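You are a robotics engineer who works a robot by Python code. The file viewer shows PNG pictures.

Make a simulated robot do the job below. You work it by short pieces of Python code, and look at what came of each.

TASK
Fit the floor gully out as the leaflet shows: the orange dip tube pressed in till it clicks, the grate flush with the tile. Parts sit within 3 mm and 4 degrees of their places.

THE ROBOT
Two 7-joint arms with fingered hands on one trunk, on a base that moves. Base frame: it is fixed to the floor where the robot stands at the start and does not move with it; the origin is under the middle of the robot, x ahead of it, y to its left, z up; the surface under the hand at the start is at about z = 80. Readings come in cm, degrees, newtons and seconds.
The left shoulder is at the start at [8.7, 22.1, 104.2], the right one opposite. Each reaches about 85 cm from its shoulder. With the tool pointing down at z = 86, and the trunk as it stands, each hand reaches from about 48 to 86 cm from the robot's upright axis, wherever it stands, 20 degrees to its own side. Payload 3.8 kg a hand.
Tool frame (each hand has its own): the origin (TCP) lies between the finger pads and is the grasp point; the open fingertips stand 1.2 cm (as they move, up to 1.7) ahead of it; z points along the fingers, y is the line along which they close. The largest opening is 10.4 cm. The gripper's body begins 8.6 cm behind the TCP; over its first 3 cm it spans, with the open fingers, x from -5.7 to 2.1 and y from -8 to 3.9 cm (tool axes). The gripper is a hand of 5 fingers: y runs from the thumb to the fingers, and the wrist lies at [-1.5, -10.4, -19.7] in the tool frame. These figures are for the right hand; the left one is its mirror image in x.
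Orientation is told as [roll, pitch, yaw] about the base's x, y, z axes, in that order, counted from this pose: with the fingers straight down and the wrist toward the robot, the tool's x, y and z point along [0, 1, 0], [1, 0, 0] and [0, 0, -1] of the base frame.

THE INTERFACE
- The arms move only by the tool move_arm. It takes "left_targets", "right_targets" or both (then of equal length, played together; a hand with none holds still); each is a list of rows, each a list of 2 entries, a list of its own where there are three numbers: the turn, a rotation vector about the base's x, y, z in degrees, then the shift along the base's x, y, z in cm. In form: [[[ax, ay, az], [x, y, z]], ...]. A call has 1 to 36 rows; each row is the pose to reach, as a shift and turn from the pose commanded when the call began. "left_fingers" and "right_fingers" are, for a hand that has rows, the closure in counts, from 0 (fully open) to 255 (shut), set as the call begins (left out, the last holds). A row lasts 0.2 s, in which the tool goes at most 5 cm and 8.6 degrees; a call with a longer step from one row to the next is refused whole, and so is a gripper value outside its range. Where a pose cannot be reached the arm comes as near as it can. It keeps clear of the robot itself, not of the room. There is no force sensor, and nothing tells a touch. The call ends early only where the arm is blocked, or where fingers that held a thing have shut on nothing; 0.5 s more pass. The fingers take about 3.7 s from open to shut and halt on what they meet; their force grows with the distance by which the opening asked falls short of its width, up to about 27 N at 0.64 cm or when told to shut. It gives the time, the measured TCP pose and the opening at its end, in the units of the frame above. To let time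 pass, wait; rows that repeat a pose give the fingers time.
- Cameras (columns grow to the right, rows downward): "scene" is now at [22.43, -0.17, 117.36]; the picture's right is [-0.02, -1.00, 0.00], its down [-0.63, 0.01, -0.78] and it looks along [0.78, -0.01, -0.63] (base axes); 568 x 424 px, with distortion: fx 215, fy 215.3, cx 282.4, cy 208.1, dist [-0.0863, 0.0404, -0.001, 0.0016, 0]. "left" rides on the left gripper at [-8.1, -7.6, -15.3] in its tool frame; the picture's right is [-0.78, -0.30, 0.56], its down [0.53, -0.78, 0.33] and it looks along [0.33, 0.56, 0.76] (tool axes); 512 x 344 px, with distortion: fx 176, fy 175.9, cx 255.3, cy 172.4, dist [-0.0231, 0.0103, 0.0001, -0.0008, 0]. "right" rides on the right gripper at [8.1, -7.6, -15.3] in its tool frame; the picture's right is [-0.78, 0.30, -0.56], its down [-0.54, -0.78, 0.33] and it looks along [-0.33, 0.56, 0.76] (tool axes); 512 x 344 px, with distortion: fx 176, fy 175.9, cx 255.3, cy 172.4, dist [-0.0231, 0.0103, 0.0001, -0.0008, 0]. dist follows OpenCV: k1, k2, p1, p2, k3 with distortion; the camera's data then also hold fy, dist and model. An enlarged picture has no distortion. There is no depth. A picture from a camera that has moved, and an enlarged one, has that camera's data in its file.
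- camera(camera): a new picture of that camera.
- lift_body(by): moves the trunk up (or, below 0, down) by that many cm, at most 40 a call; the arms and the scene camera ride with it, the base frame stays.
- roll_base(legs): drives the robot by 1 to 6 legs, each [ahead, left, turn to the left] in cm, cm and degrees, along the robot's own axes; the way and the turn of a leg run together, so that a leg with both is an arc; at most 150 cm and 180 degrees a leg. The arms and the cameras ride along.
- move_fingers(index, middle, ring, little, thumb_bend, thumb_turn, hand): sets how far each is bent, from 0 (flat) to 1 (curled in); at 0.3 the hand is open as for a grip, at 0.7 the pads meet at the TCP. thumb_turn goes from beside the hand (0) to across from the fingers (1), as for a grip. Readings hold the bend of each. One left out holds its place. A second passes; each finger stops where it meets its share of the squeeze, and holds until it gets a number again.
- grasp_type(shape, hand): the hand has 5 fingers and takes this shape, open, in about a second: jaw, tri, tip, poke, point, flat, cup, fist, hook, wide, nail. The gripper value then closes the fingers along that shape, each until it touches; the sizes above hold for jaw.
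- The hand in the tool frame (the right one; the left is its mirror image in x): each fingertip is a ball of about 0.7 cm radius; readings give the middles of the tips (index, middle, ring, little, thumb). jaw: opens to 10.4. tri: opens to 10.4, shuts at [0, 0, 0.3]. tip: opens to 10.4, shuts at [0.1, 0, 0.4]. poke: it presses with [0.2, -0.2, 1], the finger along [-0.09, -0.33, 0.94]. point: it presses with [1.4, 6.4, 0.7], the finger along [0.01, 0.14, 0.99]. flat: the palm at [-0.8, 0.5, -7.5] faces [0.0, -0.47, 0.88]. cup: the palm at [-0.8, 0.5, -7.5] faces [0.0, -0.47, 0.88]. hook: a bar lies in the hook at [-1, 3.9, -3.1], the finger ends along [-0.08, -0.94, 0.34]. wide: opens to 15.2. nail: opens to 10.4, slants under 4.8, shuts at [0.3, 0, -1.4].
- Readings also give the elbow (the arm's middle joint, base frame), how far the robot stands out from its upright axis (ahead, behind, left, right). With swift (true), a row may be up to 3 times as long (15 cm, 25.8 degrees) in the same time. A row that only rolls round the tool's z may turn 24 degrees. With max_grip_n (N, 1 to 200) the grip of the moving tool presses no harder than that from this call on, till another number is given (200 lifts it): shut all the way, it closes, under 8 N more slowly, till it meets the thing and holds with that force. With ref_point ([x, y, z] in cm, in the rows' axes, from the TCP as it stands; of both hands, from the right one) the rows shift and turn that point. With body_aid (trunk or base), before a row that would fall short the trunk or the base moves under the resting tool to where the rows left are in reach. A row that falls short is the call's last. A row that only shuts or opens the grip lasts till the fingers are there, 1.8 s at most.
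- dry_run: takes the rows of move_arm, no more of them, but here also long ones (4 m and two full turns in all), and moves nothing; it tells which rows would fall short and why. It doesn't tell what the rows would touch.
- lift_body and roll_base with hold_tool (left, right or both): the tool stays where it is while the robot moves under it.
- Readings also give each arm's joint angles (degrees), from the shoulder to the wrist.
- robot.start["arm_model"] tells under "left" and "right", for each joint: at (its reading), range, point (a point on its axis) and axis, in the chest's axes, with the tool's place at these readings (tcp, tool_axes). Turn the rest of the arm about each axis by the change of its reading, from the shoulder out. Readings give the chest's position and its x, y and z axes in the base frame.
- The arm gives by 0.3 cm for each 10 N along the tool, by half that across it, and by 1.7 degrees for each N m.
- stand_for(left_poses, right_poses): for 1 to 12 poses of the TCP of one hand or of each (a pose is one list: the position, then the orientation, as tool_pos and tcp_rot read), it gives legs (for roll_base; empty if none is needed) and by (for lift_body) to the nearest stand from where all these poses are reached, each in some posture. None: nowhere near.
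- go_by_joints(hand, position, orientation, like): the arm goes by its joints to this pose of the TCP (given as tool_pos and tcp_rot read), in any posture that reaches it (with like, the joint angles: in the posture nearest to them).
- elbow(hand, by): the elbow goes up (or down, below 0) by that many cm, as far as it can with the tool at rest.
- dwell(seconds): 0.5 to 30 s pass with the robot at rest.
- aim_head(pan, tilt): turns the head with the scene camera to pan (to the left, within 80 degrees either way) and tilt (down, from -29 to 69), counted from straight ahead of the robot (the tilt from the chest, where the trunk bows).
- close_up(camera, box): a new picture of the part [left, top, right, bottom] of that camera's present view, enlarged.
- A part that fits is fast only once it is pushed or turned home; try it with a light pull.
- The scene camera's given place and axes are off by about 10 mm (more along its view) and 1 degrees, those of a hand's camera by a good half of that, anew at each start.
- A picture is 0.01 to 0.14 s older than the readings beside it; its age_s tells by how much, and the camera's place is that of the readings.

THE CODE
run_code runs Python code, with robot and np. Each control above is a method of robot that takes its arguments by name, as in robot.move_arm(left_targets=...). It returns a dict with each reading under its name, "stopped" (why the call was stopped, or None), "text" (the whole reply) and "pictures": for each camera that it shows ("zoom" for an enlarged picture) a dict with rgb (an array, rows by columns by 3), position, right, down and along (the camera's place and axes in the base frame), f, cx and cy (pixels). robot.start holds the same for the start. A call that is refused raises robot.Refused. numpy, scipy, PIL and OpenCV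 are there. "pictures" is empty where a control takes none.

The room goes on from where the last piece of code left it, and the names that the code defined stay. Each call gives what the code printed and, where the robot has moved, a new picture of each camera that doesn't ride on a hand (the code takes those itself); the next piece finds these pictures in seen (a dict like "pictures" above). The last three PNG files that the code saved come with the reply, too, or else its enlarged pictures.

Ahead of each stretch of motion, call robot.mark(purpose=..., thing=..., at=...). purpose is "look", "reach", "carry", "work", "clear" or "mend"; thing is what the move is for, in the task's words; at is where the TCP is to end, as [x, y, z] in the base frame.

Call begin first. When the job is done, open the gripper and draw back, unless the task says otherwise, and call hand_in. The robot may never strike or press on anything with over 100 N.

Request:
begin()

```text
The code runs in /workdir/runs/start0.
clock: 0.0
left_tool_pos: [43.8, 23.09, 109.6]
left_tcp_rot: [0.0, 0.0, -0.1]
left_opening: 10.39
left_shape: jaw
left_bend: [0.3, 0.3, 0.3, 0.3, 0.3, 0.97]
left_fingertips: [[-0.59, 5.87, 0.33], [1.14, 5.89, 0.4], [2.77, 6.02, -0.09], [4.27, 5.64, -1.91], [0.02, -5.9, 0.24]]
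left_joint angles: [104.3, 59.3, -37.1, 122.0, 83.2, -115.2, 52.4]
left_elbow: [25.34, 46.48, 105.86]
right_tool_pos: [57.31, -17.2, 109.24]
right_tcp_rot: [-0.1, 0.0, -0.1]
right_opening: 10.39
right_shape: jaw
right_bend: [0.3, 0.3, 0.3, 0.3, 0.3, 0.97]
right_fingertips: [[0.64, 5.86, 0.33], [-1.1, 5.94, 0.36], [-2.84, 5.93, -0.07], [-4.26, 5.71, -1.86], [0.0, -5.9, 0.23]]
right_joint angles: [108.1, 38.9, -49.6, 96.7, -115.4, 108.1, -135.8]
right_elbow: [32.73, -38.65, 107.25]
trunk travel left (down, up): [-13.3, 32.4]
robot x, y, heading: [-0.06, 0.08, 0.0]
stands out: [64.9, 31.9, 54.2, 46.7]
chest position: [4.91, -0.12, 105.2]
chest axes: [[0.9629, 0.0, -0.2699], [0.0, 1.0, 0.0], [0.2699, 0.0, 0.9629]]
head pan, tilt: [-0.9, 23.3]
at 0 s; pictures: scene
```

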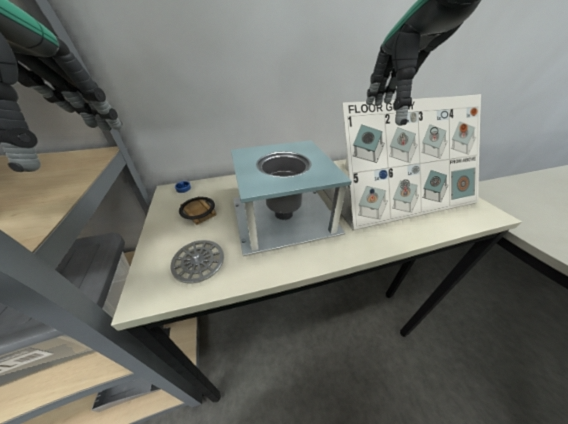

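```python
from PIL import Image
import cv2
def save(p,name):
    Image.fromarray(p['rgb']).save(name)
r=robot.close_up(camera='scene',box=[335,85,495,235]); z=r['pictures']['zoom']; save(z,'leaf.png'); print(z['rgb'].shape, r['text'])
r=robot.close_up(camera='scene',box=[150,170,250,290]); z=r['pictures']['zoom']; save(z,'parts.png')
r=robot.close_up(camera='scene',box=[220,130,360,265]); z=r['pictures']['zoom']; save(z,'gully.png')
print(robot.start.keys())
```

```text
(421, 568, 3) 2.70 times; it has an f, cx and cy of its own
dict_keys(['stopped', 'text', 'clock', 'left_tool_pos', 'left_tcp_rot', 'left_opening', 'left_shape', 'left_bend', 'left_fingertips', 'left_joint angles', 'left_elbow', 'right_tool_pos', 'right_tcp_rot', 'right_opening', 'right_shape', 'right_bend', 'right_fingertips', 'right_joint angles', 'right_elbow', 'trunk travel left (down, up)', 'robot x, y, heading', 'stands out', 'chest position', 'chest axes', 'head pan, tilt', 'pictures', 'arm_model'])
at 0 s; pictures: leaf.png, parts.png, gully.png
```

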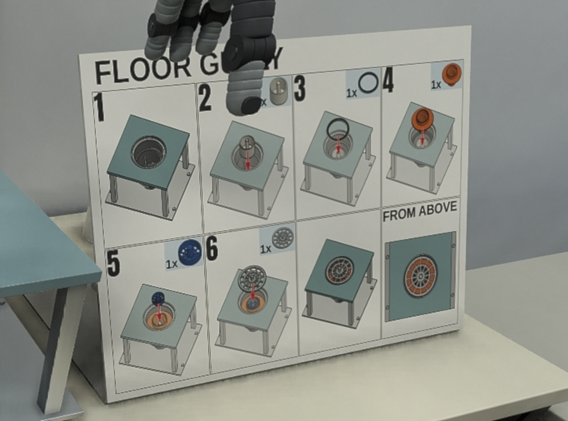

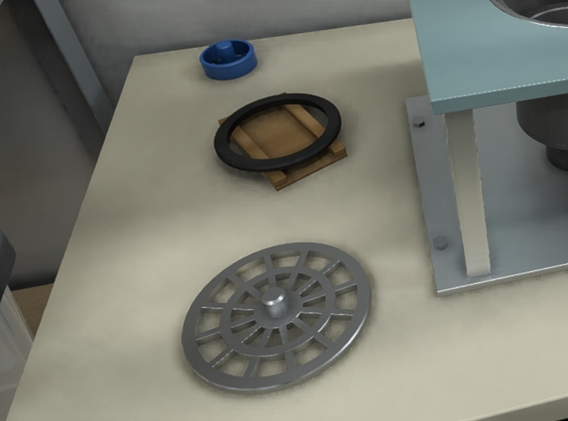

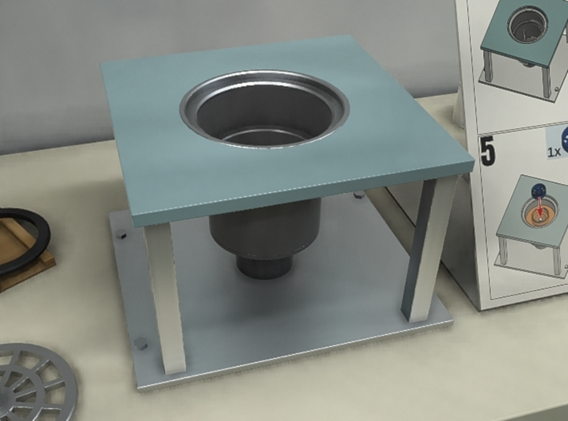

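```python
def zoom(cam,box,name=None,scale=1):
    r=robot.close_up(camera=cam,box=box); z=r['pictures']['zoom']
    if name:
        im=Image.fromarray(z['rgb'])
        if scale!=1: im=im.resize((int(im.width*scale),int(im.height*scale)),Image.LANCZOS)
        im.save(name)
    return z
a=zoom('scene',[345,105,425,170],'l1.png',2)
b=zoom('scene',[410,100,490,165],'l2.png',2)
c=zoom('scene',[348,160,428,225],'l3.png',2)
```

```text
at 0 s; pictures: l1.png, l2.png, l3.png
```

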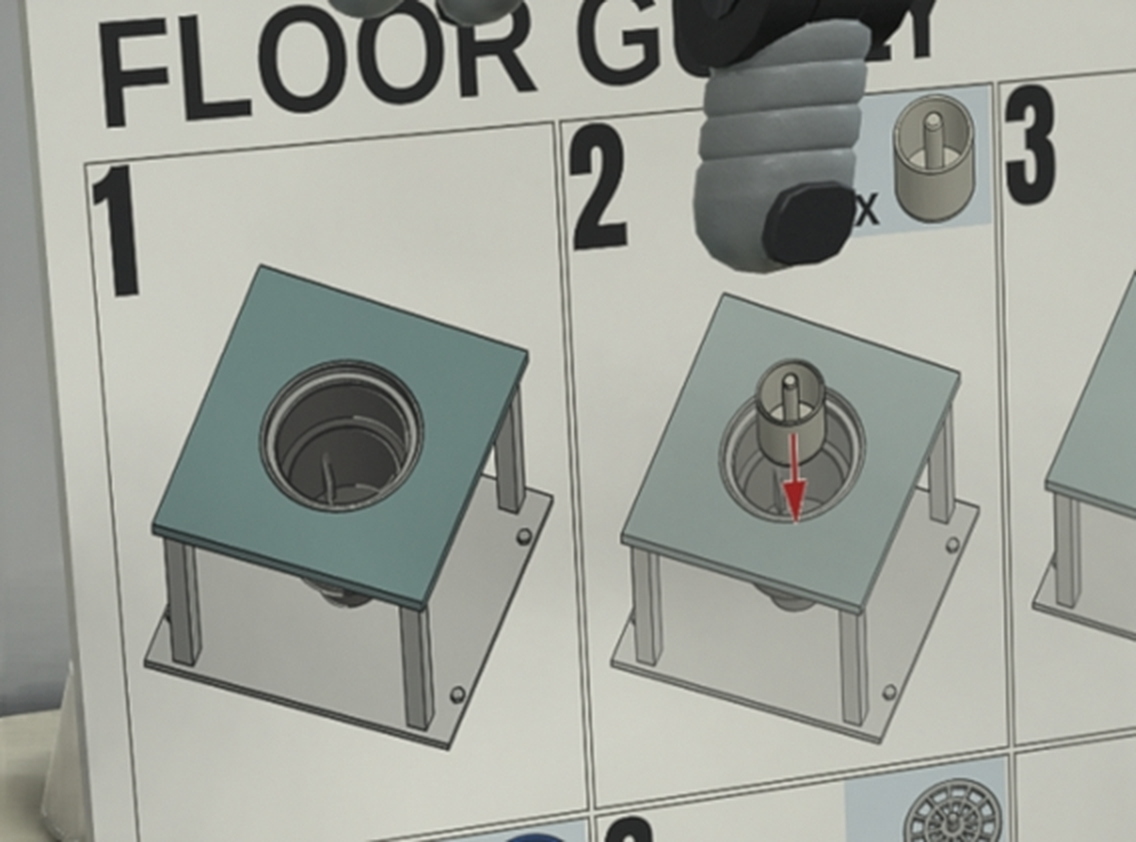

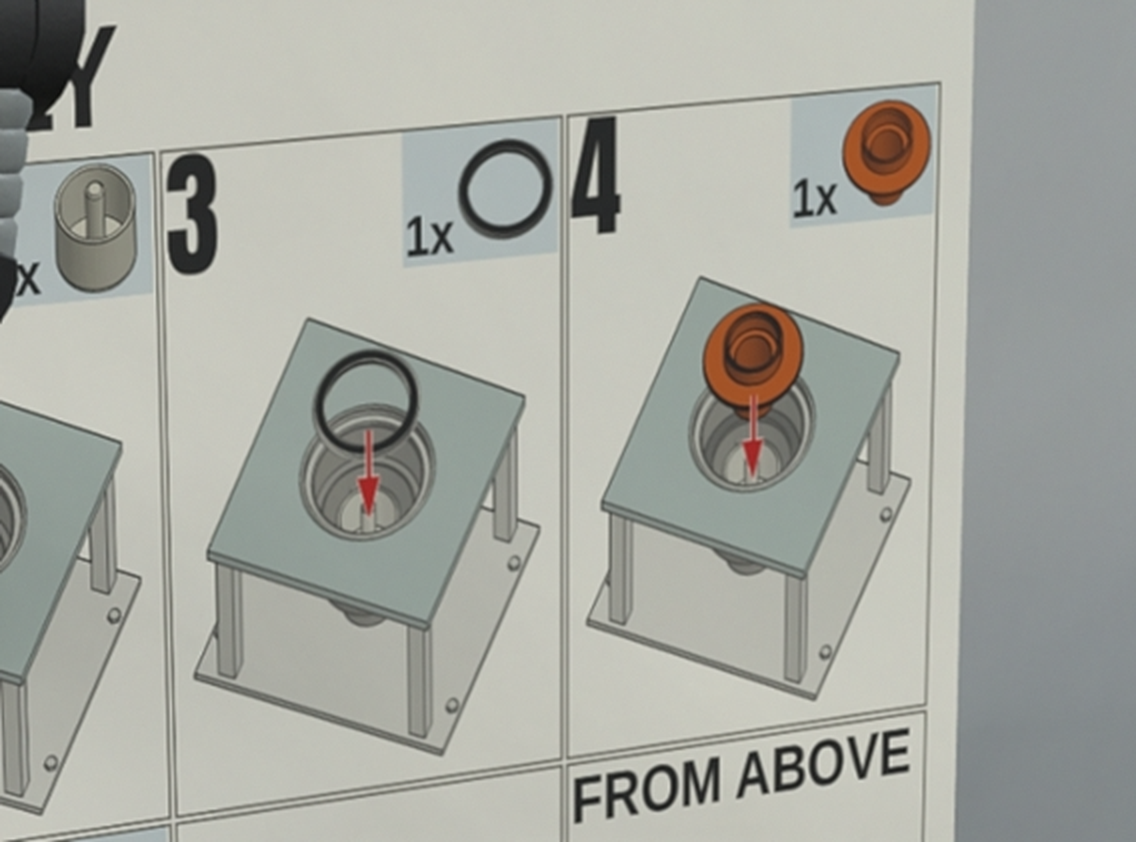

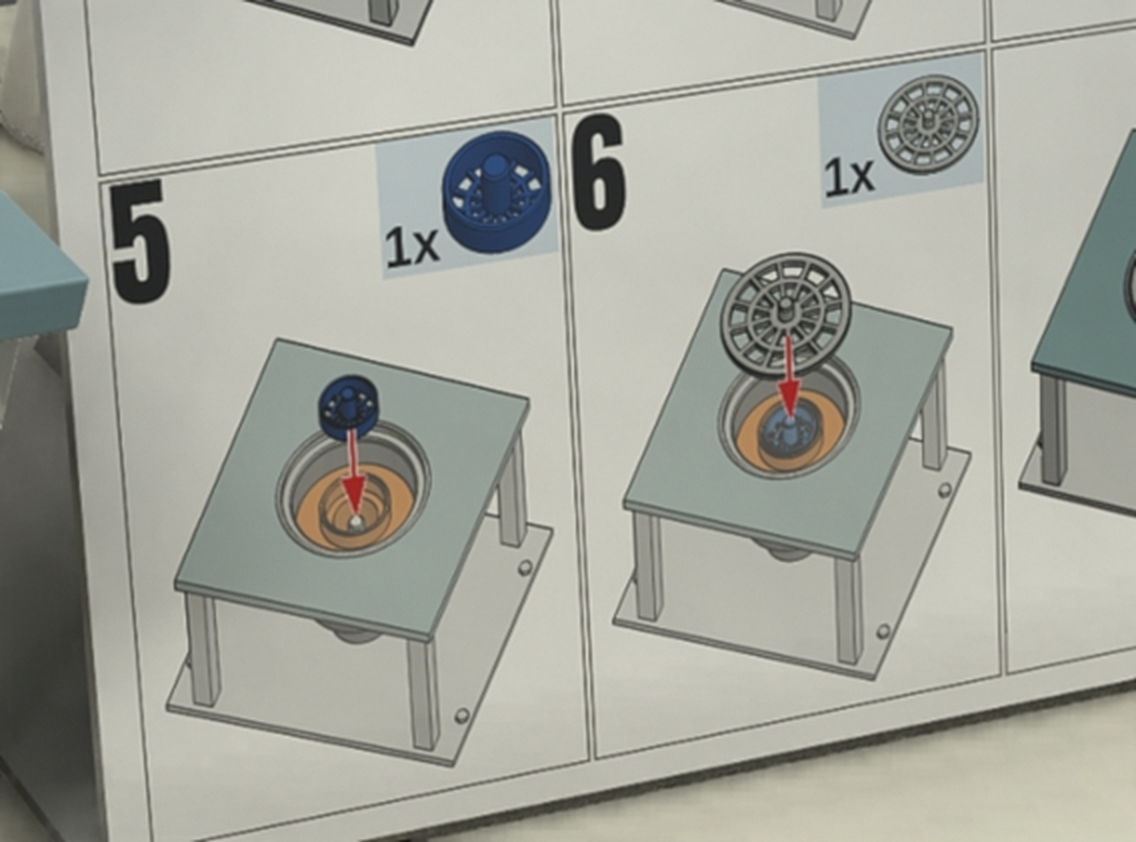

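```python
d=zoom('scene',[412,152,492,217],'l4.png',2)
for c in ['left','right']:
    p=robot.camera(camera=c)['pictures'][c]
    Image.fromarray(p['rgb']).resize((1024,688),Image.LANCZOS).save(c+'.png')
    print({k:v for k,v in p.items() if k!='rgb'})
print({k:v for k,v in robot.start['pictures']['scene'].items() if k!='rgb'})
print({k:v for k,v in d.items() if k!='rgb'})
print(robot.start['arm_model'])
```

```text
{'position': array([ 36.28,  14.89, 124.92]), 'right': array([-0.2967, -0.7772, -0.5549]), 'down': array([-0.7774,  0.534 , -0.3322]), 'along': array([ 0.5546,  0.3329, -0.7627]), 'f': 176.0, 'cx': 255.3, 'cy': 172.4, 'fy': 175.9, 'dist': array([-0.0231,  0.0103,  0.0001, -0.0008,  0.    ]), 'model': 'radial', 'age_s': 0.095}
{'position': array([ 49.63,  -9.01, 124.53]), 'right': array([ 0.2973, -0.777 ,  0.5549]), 'down': array([-0.7768, -0.5347, -0.3327]), 'along': array([ 0.5552, -0.3322, -0.7625]), 'f': 176.0, 'cx': 255.3, 'cy': 172.4, 'fy': 175.9, 'dist': array([-0.0231,  0.0103,  0.0001, -0.0008,  0.    ]), 'model': 'radial', 'age_s': 0.092}
{'position': array([ 22.43,  -0.17, 117.36]), 'right': array([-0.0157, -0.9999,  0.0044]), 'down': array([-0.6281,  0.0064, -0.7781]), 'along': array([ 0.778 , -0.015 , -0.6281]), 'f': 215.0, 'cx': 282.4, 'cy': 208.1, 'fy': 215.3, 'dist': array([-0.0863,  0.0404, -0.001 ,  0.0016,  0.    ]), 'model': 'radial', 'age_s': 0.097}
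{'position': array([ 22.43,  -0.17, 117.36]), 'right': array([-0.0157, -0.9999,  0.0044]), 'down': array([-0.6281,  0.0064, -0.7781]), 'along': array([ 0.778 , -0.015 , -0.6281]), 'f': 1336.7, 'cx': -808.7, 'cy': 361.9, 'age_s': 0.097}
{'left': {'at': [104.28, 59.34, -37.09, 121.99, 83.18, -115.17, 52.35], 'range': [[-66.0, 170.0], [-23.0, 147.0], [-147.0, 147.0], [2.0, 144.0], [-164.0, 164.0], [-115.0, 115.0], [-172.0, 172.0]], 'point': [[3.96, 15.2, 0.02], [3.96, 22.11, 0.02], [8.29, 29.64, 1.12], [19.29, 46.32, 6.36], [20.98, 40.47, 15.41], [20.93, 24.49, 30.97], [25.3, 24.49, 27.63]], 'axis': [[0.0, -1.0, 0.0], [-0.247, 0.0, 0.969], [-0.4941, -0.8602, -0.126], [0.8139, -0.4067, -0.4149], [0.0025, 0.7166, -0.6975], [-0.4801, -0.611, -0.6294], [-0.795, -0.0002, 0.6066]], 'slides': [False, False, False, False, False, False, False], 'tcp': [36.31, 23.0, 14.79], 'tool_axes': [[-0.0003, 1.0, 0.0], [0.9629, 0.0003, 0.2698], [0.2698, 0.0, -0.9629]]}, 'right': {'at': [108.08, 38.92, -49.65, 96.69, -115.39, 108.15, -135.85], 'range': [[-66.0, 170.0], [-23.0, 147.0], [-147.0, 147.0], [2.0, 144.0], [-164.0, 164.0], [-115.0, 115.0], [-172.0, 172.0]], 'point': [[3.96, -15.21, 0.02], [3.96, -22.11, 0.02], [10.44, -27.62, 2.13], [26.31, -38.7, 9.34], [30.31, -33.4, 17.98], [34.01, -18.63, 34.28], [38.38, -18.63, 30.94]], 'axis': [[0.0, -1.0, 0.0], [0.3106, 0.0, -0.9505], [0.7396, -0.6282, 0.2417], [-0.6233, -0.5038, 0.598], [0.166, 0.6621, 0.7308], [-0.423, 0.7173, -0.5537], [0.7948, 0.0002, -0.6069]], 'slides': [False, False, False, False, False, False, False], 'tcp': [49.39, -17.13, 18.1], 'tool_axes': [[-0.0003, 1.0, -0.0001], [0.963, 0.0003, 0.2695], [0.2695, 0.0, -0.963]]}}
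at 0 s; pictures: l4.png, left.png, right.png
```

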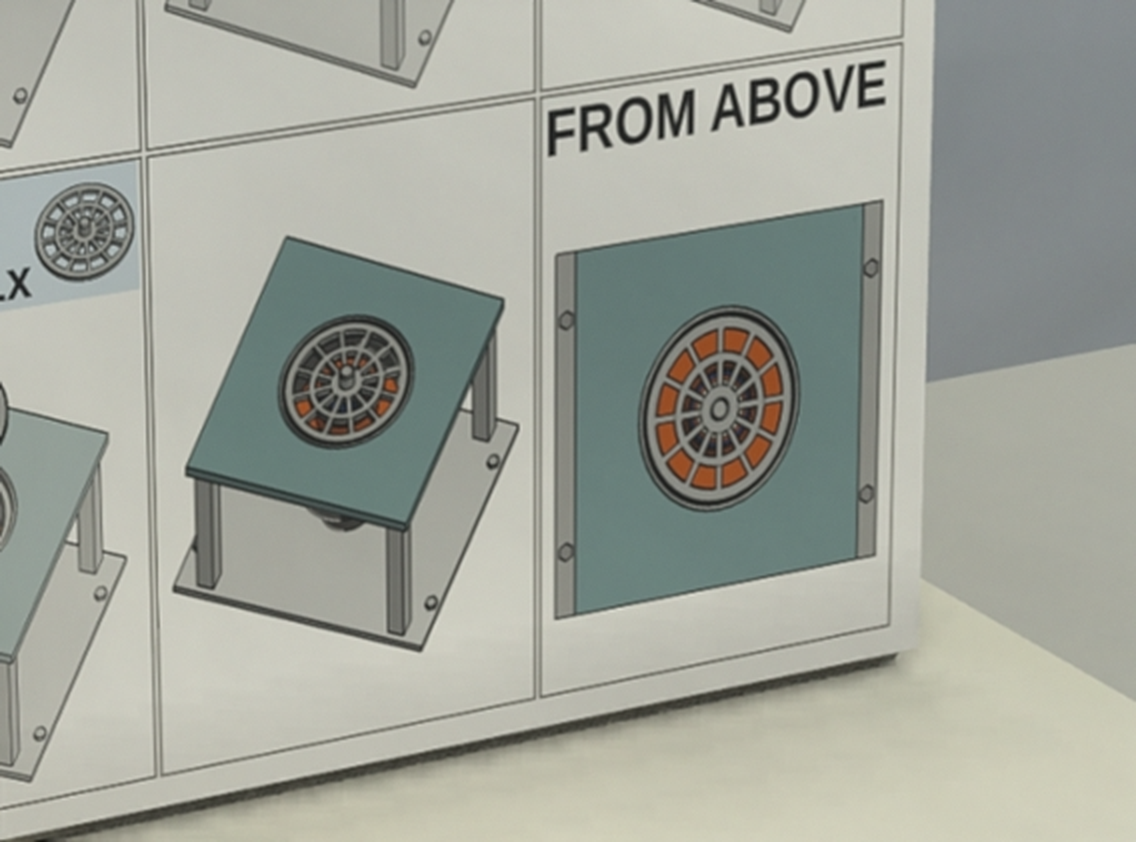

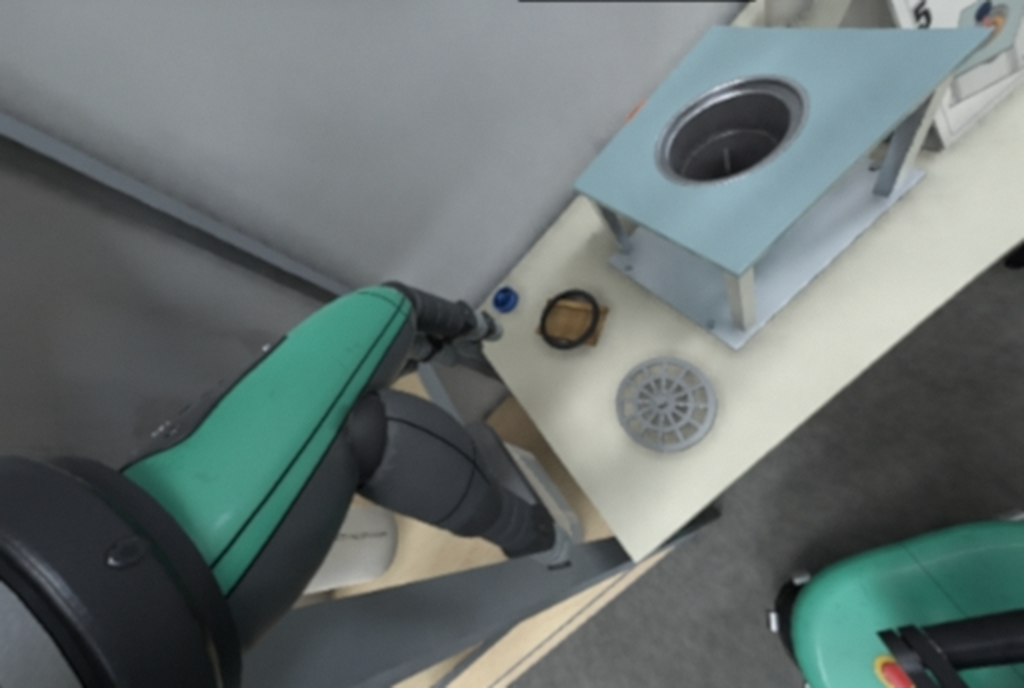

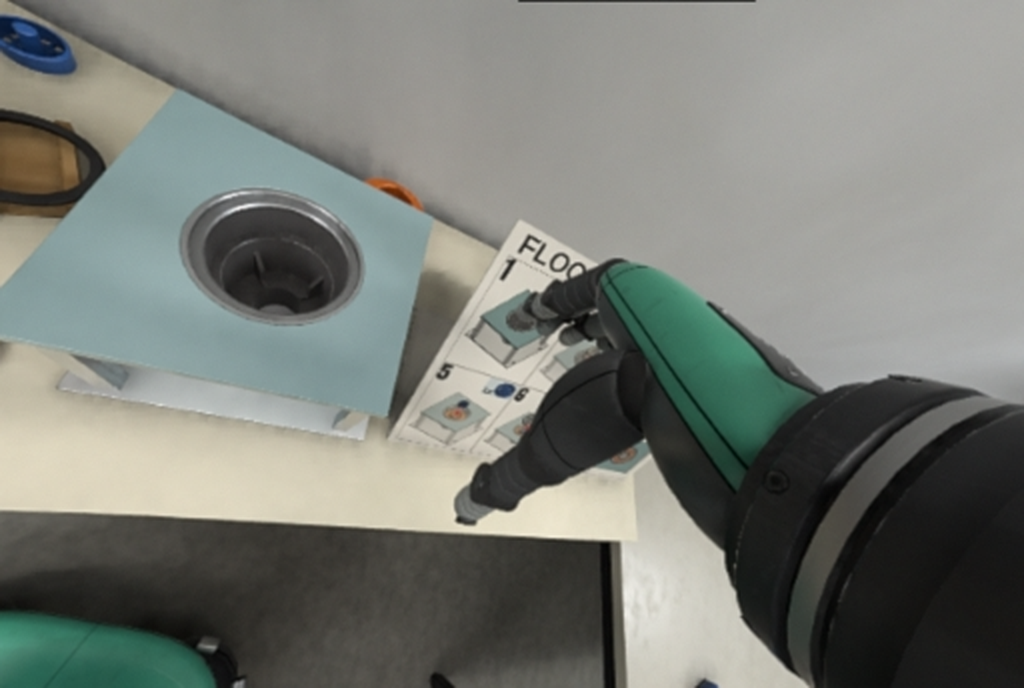

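```python
def ray(p,u,v):
    fx=p['f']; fy=p.get('fy',fx)
    if 'dist' in p and p['dist'] is not None:
        K=np.array([[fx,0,p['cx']],[0,fy,p['cy']],[0,0,1.]])
        xy=cv2.undistortPointsIter(np.array([[[u,v]]],float),K,np.array(p['dist'],float),None,None,(3,100,1e-9))[0,0]
    else: xy=np.array([(u-p['cx'])/fx,(v-p['cy'])/fy])
    d=np.array(p['along'])+xy[0]*np.array(p['right'])+xy[1]*np.array(p['down'])
    return np.array(p['position'],float),d/np.linalg.norm(d)
def onz(p,u,v,z):
    o,d=ray(p,u,v); return o+d*(z-o[2])/d[2]
def proj(p,P):
    P=np.atleast_2d(P)-np.array(p['position'])
    x=P@np.array(p['right']); y=P@np.array(p['down']); z=P@np.array(p['along'])
    x=x/z;y=y/z
    if 'dist' in p and p['dist'] is not None:
        k1,k2,p1,p2,k3=p['dist']; r2=x*x+y*y; k=1+k1*r2+k2*r2**2+k3*r2**3
        x,y=x*k+2*p1*x*y+p2*(r2+2*x*x), y*k+p1*(r2+2*y*y)+2*p2*x*y
    return np.c_[p['f']*x+p['cx'],p.get('fy',p['f'])*y+p['cy']]
def tri(rays):
    A=np.zeros((3,3));b=np.zeros(3)
    for o,d in rays:
        M=np.eye(3)-np.outer(d,d);A+=M;b+=M@o
    X=np.linalg.solve(A,b)
    return X,[round(float(np.linalg.norm(np.cross(X-o,d))),2) for o,d in rays]
np.set_printoptions(precision=2,suppress=True)
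S0=robot.camera(camera='scene')['pictures']['scene']
L0=robot.camera(camera='left')['pictures']['left']
R0=robot.camera(camera='right')['pictures']['right']
zl=zoom('left',[340,0,460,80],'a.png',2)
zr=zoom('right',[80,75,230,175],'b.png',2)
zs=zoom('scene',[310,135,380,190],'c.png',2)
```

```text
at 0 s; pictures: a.png, b.png, c.png
```

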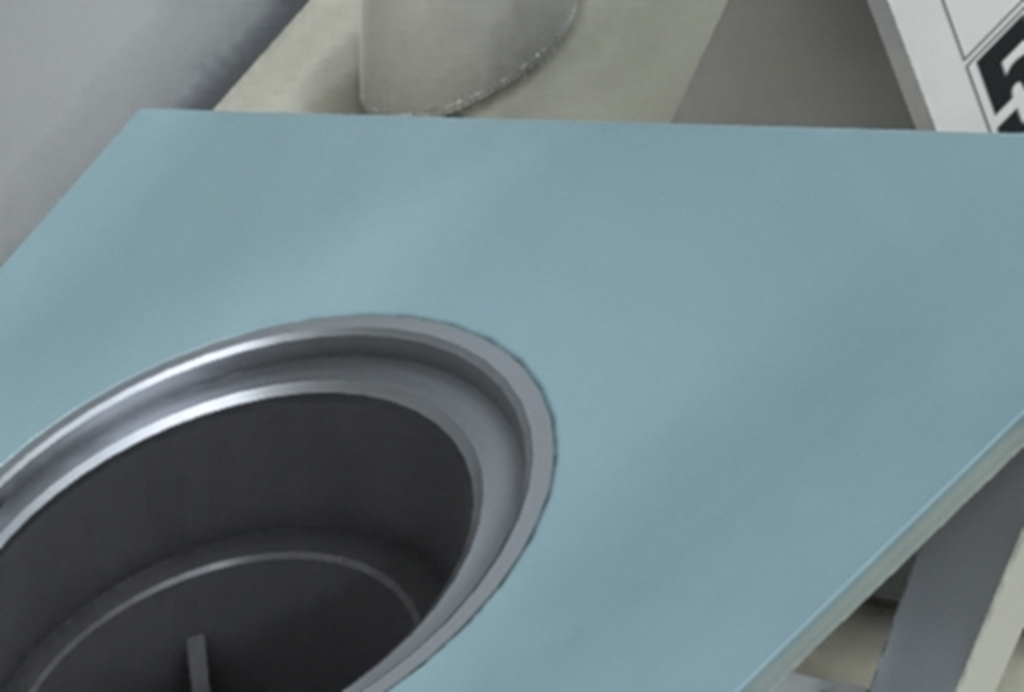

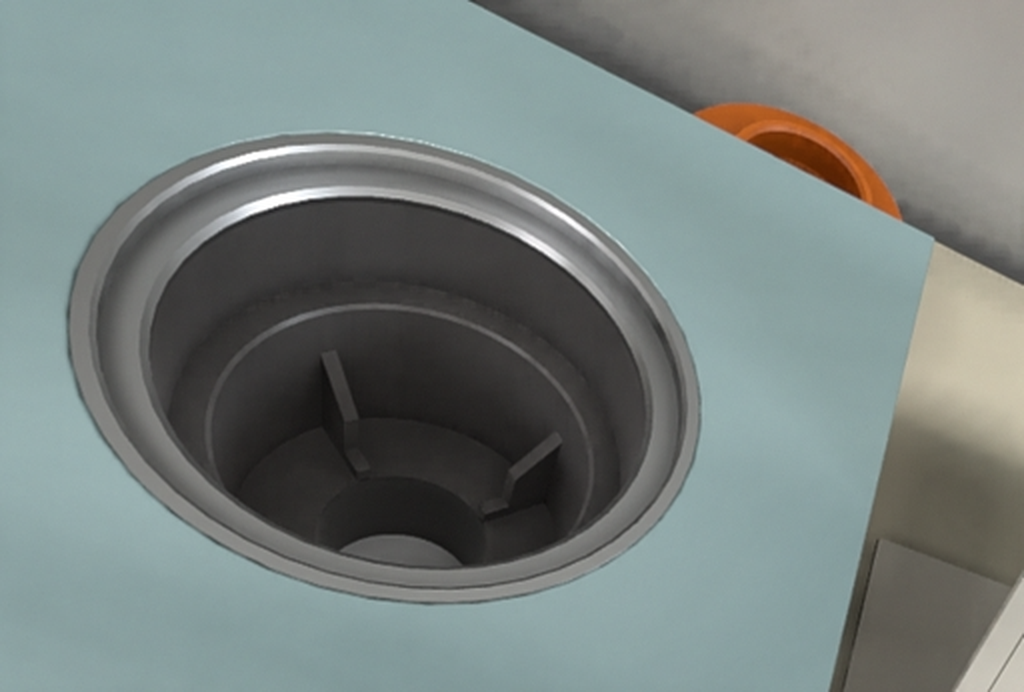

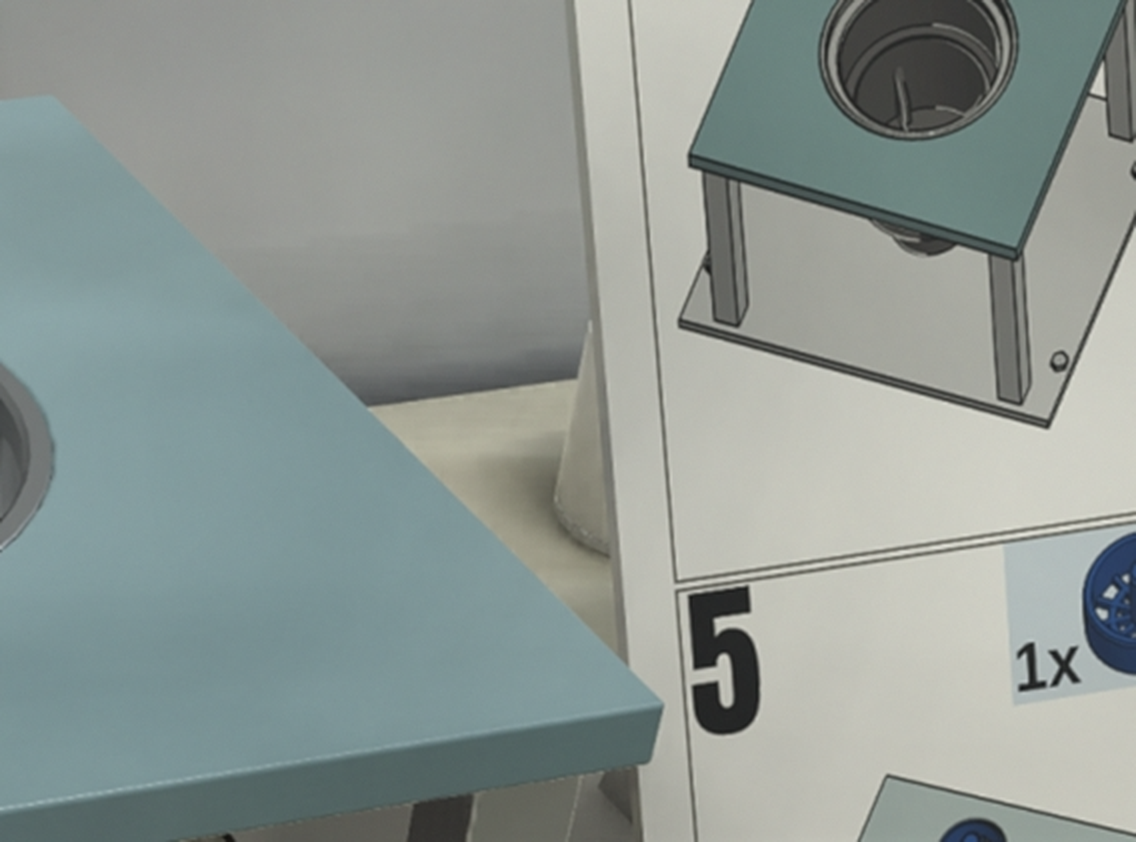

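```python
pts={
'tFL':[(S0,232,150),(L0,287,93),(R0,88.5,44.5)],
'tFR':[(S0,311,141),(L0,358,13.5),(R0,216.5,108)],
'tNR':[(S0,351,180),(L0,497,14),(R0,194,207)],
'tNL':[(S0,240,196),(L0,369,135.5)],
'bNL':[(S0,242,254),(L0,368.5,173.5),(R0,28,194)],
'bNR':[(S0,345,233),(L0,462,86.5),(R0,182,219)],
'tabNL':[(S0,111,323),(L0,317,280)],
'tabNR':[(S0,522,221),(R0,318,270)],
'leafTL':[(S0,343,102),(R0,260.5,110)],
'leafBL':[(S0,353,230),(R0,194.5,219),(L0,472,73)],
'blue':[(S0,182.5,184),(L0,252.5,149),(R0,12,15)],
'grate':[(S0,196,257),(L0,331,202)],
}
for k,v in pts.items(): print(k,*tri([ray(*x) for x in v]))
def montage(cam,cs,name,half=14,cols=4):
    # 6x zoom crops around given pixel coords
    tiles=[];zs=[]
    W,H=(568,424) if cam=='scene' else (512,344)
    for (u,v) in cs:
        w=W/12;h=H/12
        l=min(max(u-w,0),W-2*w);t=min(max(v-h,0),H-2*h)
        z=zoom(cam,[l,t,l+2*w,t+2*h]); zs.append(z)
    return zs
```

```text
tFL [72.37 12.35 95.51] [0.95, 0.69, 0.73]
tFR [77.86 -8.27 95.67] [0.5, 0.63, 0.97]
tNR [ 57.34 -13.92  95.76] [0.18, 0.8, 0.7]
tNL [50.81  6.67 96.57] [0.57, 0.57]
bNL [51.15  8.12 81.28] [0.57, 0.99, 0.58]
bNR [ 57.97 -15.48  80.55] [0.46, 0.94, 0.86]
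tabNL [36.04 28.11 82.29] [1.26, 1.26]
tabNR [ 63.24 -65.52  79.03] [0.84, 0.84]
leafTL [ 73.7  -14.15 106.4 ] [0.41, 0.41]
leafBL [ 59.26 -18.02  80.48] [0.16, 0.82, 0.82]
blue [77.39 30.8  82.5 ] [1.4, 1.32, 1.06]
grate [48.69 17.45 83.04] [1.15, 1.15]
at 0 s; pictures: none, as the robot has not moved
```

```python
import pickle, time
def mosaic(cam,box=None,mag=5):
    W,H=(568,424) if cam=='scene' else (512,344)
    if box is None: box=[0,0,W,H]
    w=W/mag;h=H/mag
    l,t,r,b=box
    nx=max(1,int(np.ceil((r-l)/(w*0.85))));ny=max(1,int(np.ceil((b-t)/(h*0.85))))
    xs=np.linspace(l,max(l,r-w),nx) if nx>1 else [np.clip((l+r-w)/2,0,W-w)]
    ys=np.linspace(t,max(t,b-h),ny) if ny>1 else [np.clip((t+b-h)/2,0,H-h)]
    zs=[zoom(cam,[float(x),float(y),float(min(W,x+w)),float(min(H,y+h))]) for y in ys for x in xs]
    F=(215 if cam=='scene' else 176)*mag
    x0=min(-z['cx']/z['f'] for z in zs);x1=max((z['rgb'].shape[1]-z['cx'])/z['f'] for z in zs)
    y0=min(-z['cy']/z['f'] for z in zs);y1=max((z['rgb'].shape[0]-z['cy'])/z['f'] for z in zs)
    cx=-x0*F;cy=-y0*F;Wm=int((x1-x0)*F);Hm=int((y1-y0)*F)
    acc=np.zeros((Hm,Wm,3),np.float32);wt=np.zeros((Hm,Wm),np.float32)
    for z in zs:
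        s=F/z['f'];M=np.array([[s,0,cx-s*z['cx']],[0,s,cy-s*z['cy']]])
        hh,ww=z['rgb'].shape[:2]
        wx=np.minimum(np.arange(ww),np.arange(ww)[::-1]).clip(0,30)/30;wy=np.minimum(np.arange(hh),np.arange(hh)[::-1]).clip(0,30)/30
        m=cv2.warpAffine(np.outer(wy,wx).astype(np.float32),M,(Wm,Hm))
        acc+=cv2.warpAffine(z['rgb'].astype(np.float32),M,(Wm,Hm),flags=cv2.INTER_CUBIC,borderMode=cv2.BORDER_REPLICATE)*m[...,None];wt+=m
    img=(acc/np.maximum(wt,1e-6)[...,None]).clip(0,255).astype(np.uint8)
    z=zs[0]
    return dict(rgb=img,position=z['position'],right=z['right'],down=z['down'],along=z['along'],f=F,cx=cx,cy=cy,cam=cam)
t=time.time()
MS0=mosaic('scene');ML0=mosaic('left');MR0=mosaic('right')
print(time.time()-t,MS0['rgb'].shape,ML0['rgb'].shape)
for m,n in [(MS0,'a'),(ML0,'b'),(MR0,'c')]:
    im=Image.fromarray(m['rgb']); im.resize((im.width//2,im.height//2),Image.LANCZOS).save(n+'.png')
```

```text
73.35686922073364 (2220, 2948, 3) (1745, 2578, 3)
at 0 s; pictures: a.png, b.png, c.png
```

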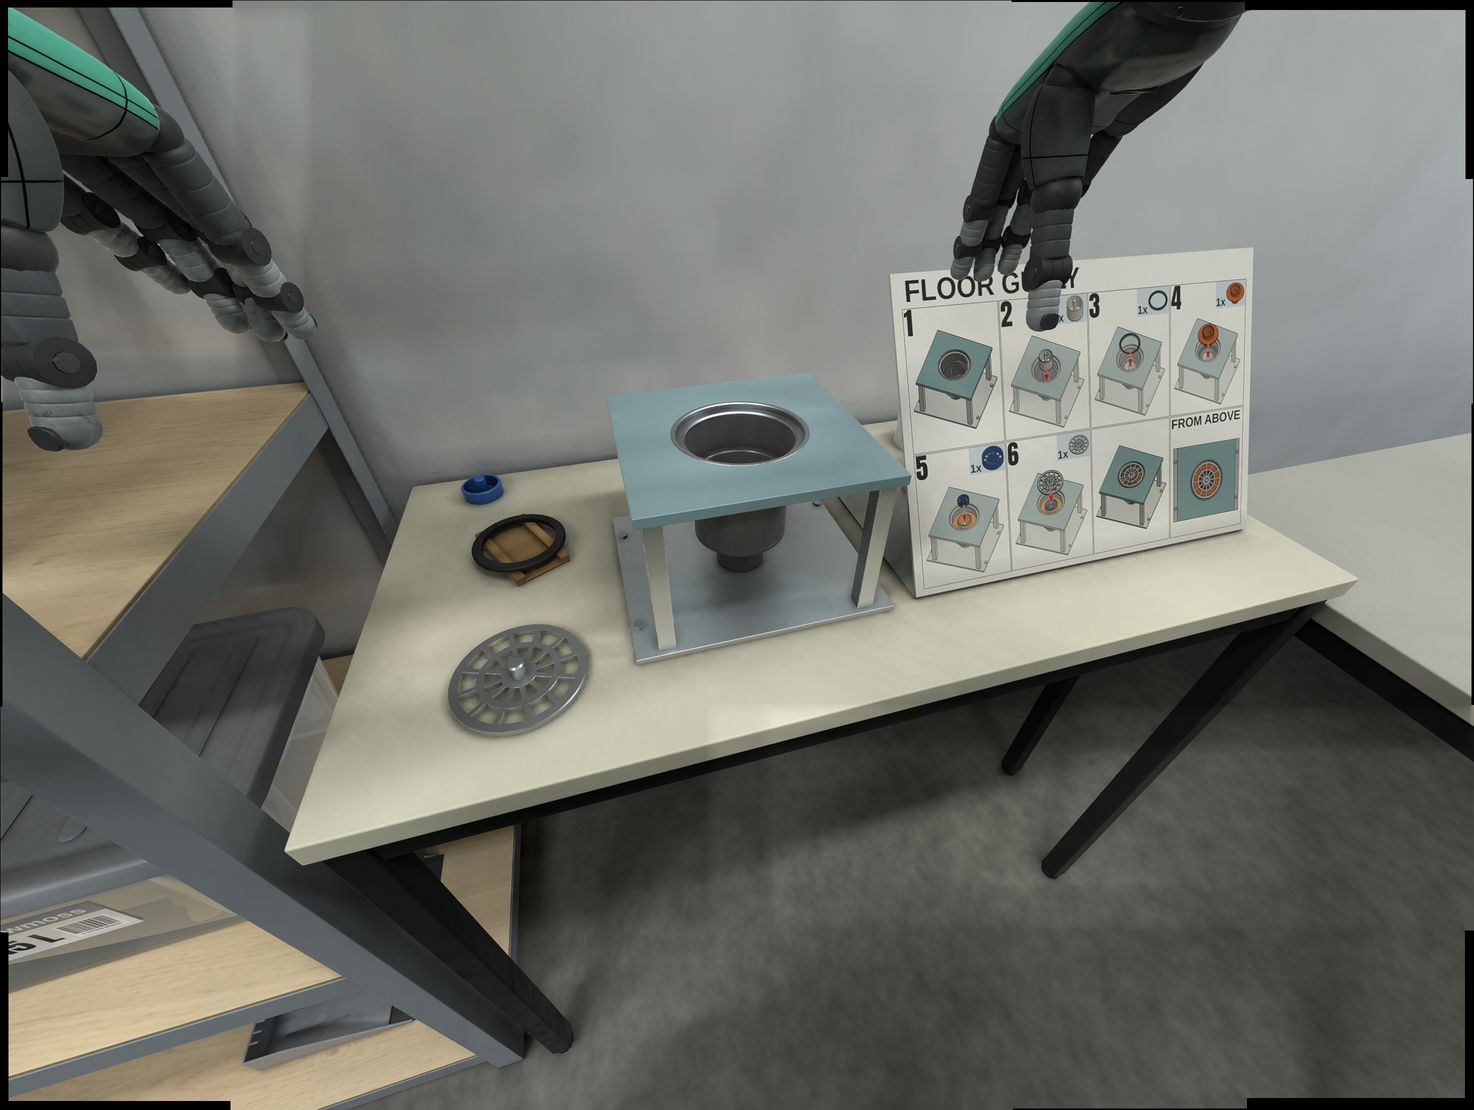

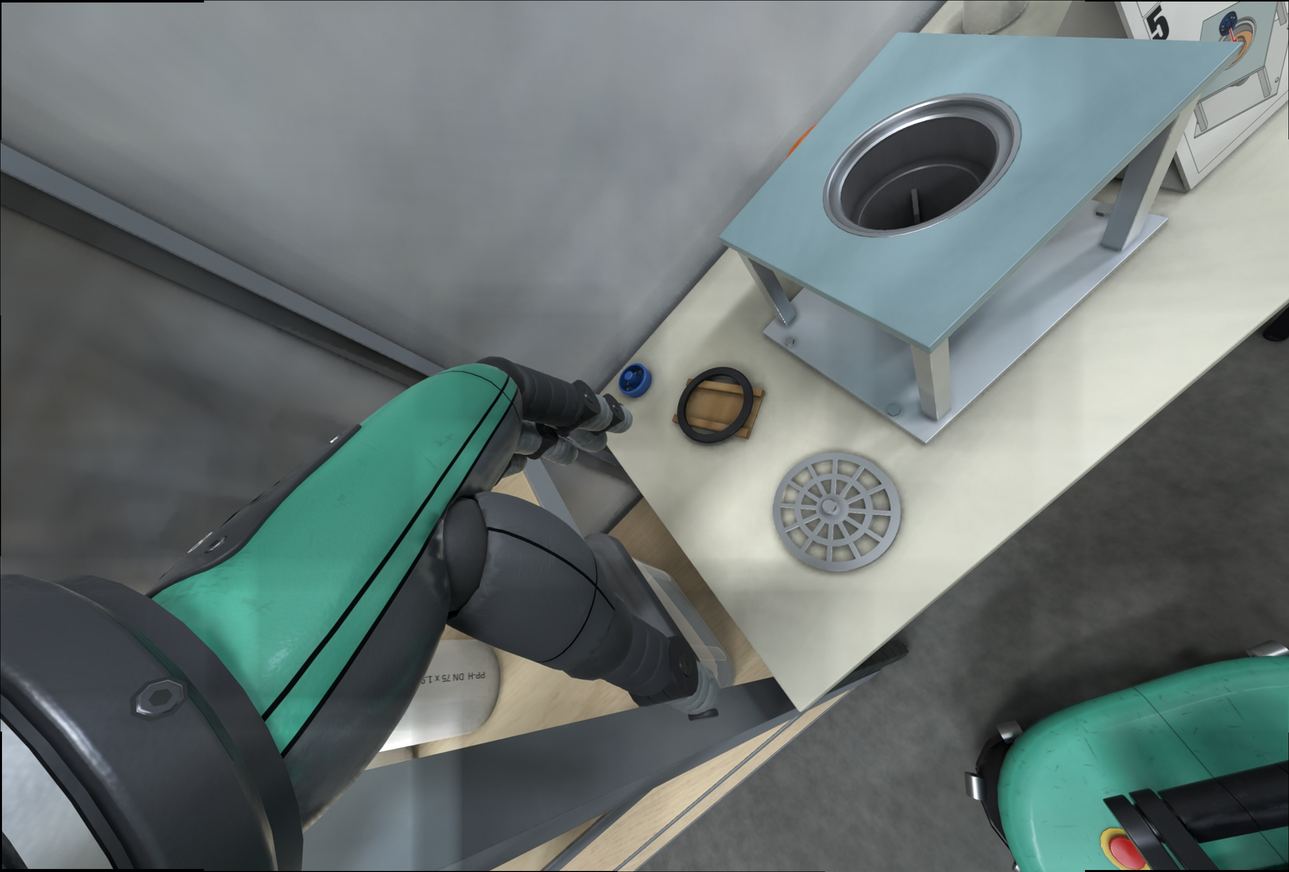

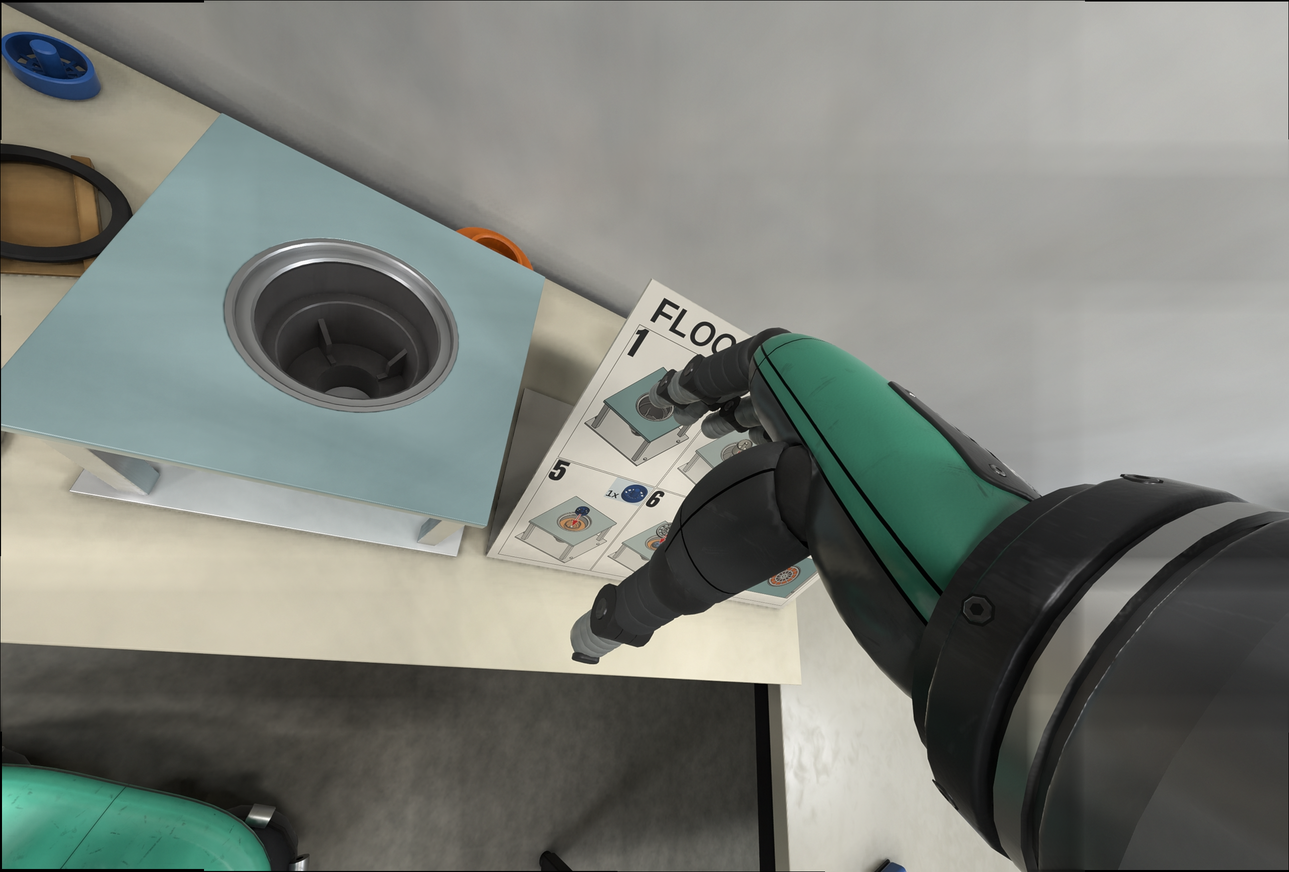

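```python
from PIL import ImageDraw
def crops(items,name,half=20,s=5,cols=6):
    n=len(items);rows=(n+cols-1)//cols;sz=2*half*s
    out=Image.new('RGB',(cols*sz,rows*sz))
    for i,(lab,m,u,v) in enumerate(items):
        M=np.array([[s,0,sz/2-s*u],[0,s,sz/2-s*v]],float)
        c=cv2.warpAffine(m['rgb'],M,(sz,sz),flags=cv2.INTER_CUBIC)
        im=Image.fromarray(c);d=ImageDraw.Draw(im);h=sz//2
        for a,b in [((h-14,h),(h-4,h)),((h+4,h),(h+14,h)),((h,h-14),(h,h-4)),((h,h+4),(h,h+14))]: d.line([a,b],fill=(255,0,0))
        d.text((3,3),lab,fill=(255,0,255));d.rectangle([0,0,sz-1,sz-1],outline=(0,0,0))
        out.paste(im,((i%cols)*sz,(i//cols)*sz))
    out.save(name)
V={'S0':MS0,'L0':ML0,'R0':MR0}
obs={
('tFL','S0'):(607.5,395.5),('tFR','S0'):(809,373.5),('tNR','S0'):(911,475),('tNL','S0'):(633.5,520),
('bNL','S0'):(636,660.5),('bNR','S0'):(894,605),('bFL','S0'):(612.5,519),('tabNL','S0'):(285,849),('tabNR','S0'):(1358,579),('tabFL','S0'):(413,486.5),
('leafTL','S0'):(891,274),('leafBL','S0'):(917,597),('leafTR','S0'):(1253,248),('leafBR','S0'):(1246,530),('gTL','S0'):(903,308.5),('gML','S0'):(913.5,455),('gBL','S0'):(923.5,588),
('tFL','L0'):(720.5,238),('tFR','L0'):(898,32.5),('tNR','L0'):(1242,43),('tNL','L0'):(929.5,346),('bNL','L0'):(926,442),('bNR','L0'):(1167.5,218),('bFL','L0'):(762.5,331.5),('tabNL','L0'):(801,711),('leafBL','L0'):(1188,190),('gBL','L0'):(1193.5,177),
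('tFL','R0'):(221.5,113),('tFR','R0'):(546,277),('tNR','R0'):(486.5,526),('bNL','R0'):(70,490),('bNR','R0'):(457,555),('tabNR','R0'):(801,684),('leafTL','R0'):(652,279.5),('leafBL','R0'):(487,556),('gTL','R0'):(640,324.5),('gML','R0'):(556,457),('gBL','R0'):(495.5,553.5),('leafBR','R0'):(781,608.5)}
obs={k:(2*u+.5,2*v+.5) for k,(u,v) in obs.items()}
crops([(k[0]+' '+k[1],V[k[1]],*uv) for k,uv in obs.items()],'a.png',cols=7)
```

```text
at 0 s; pictures: a.png
```

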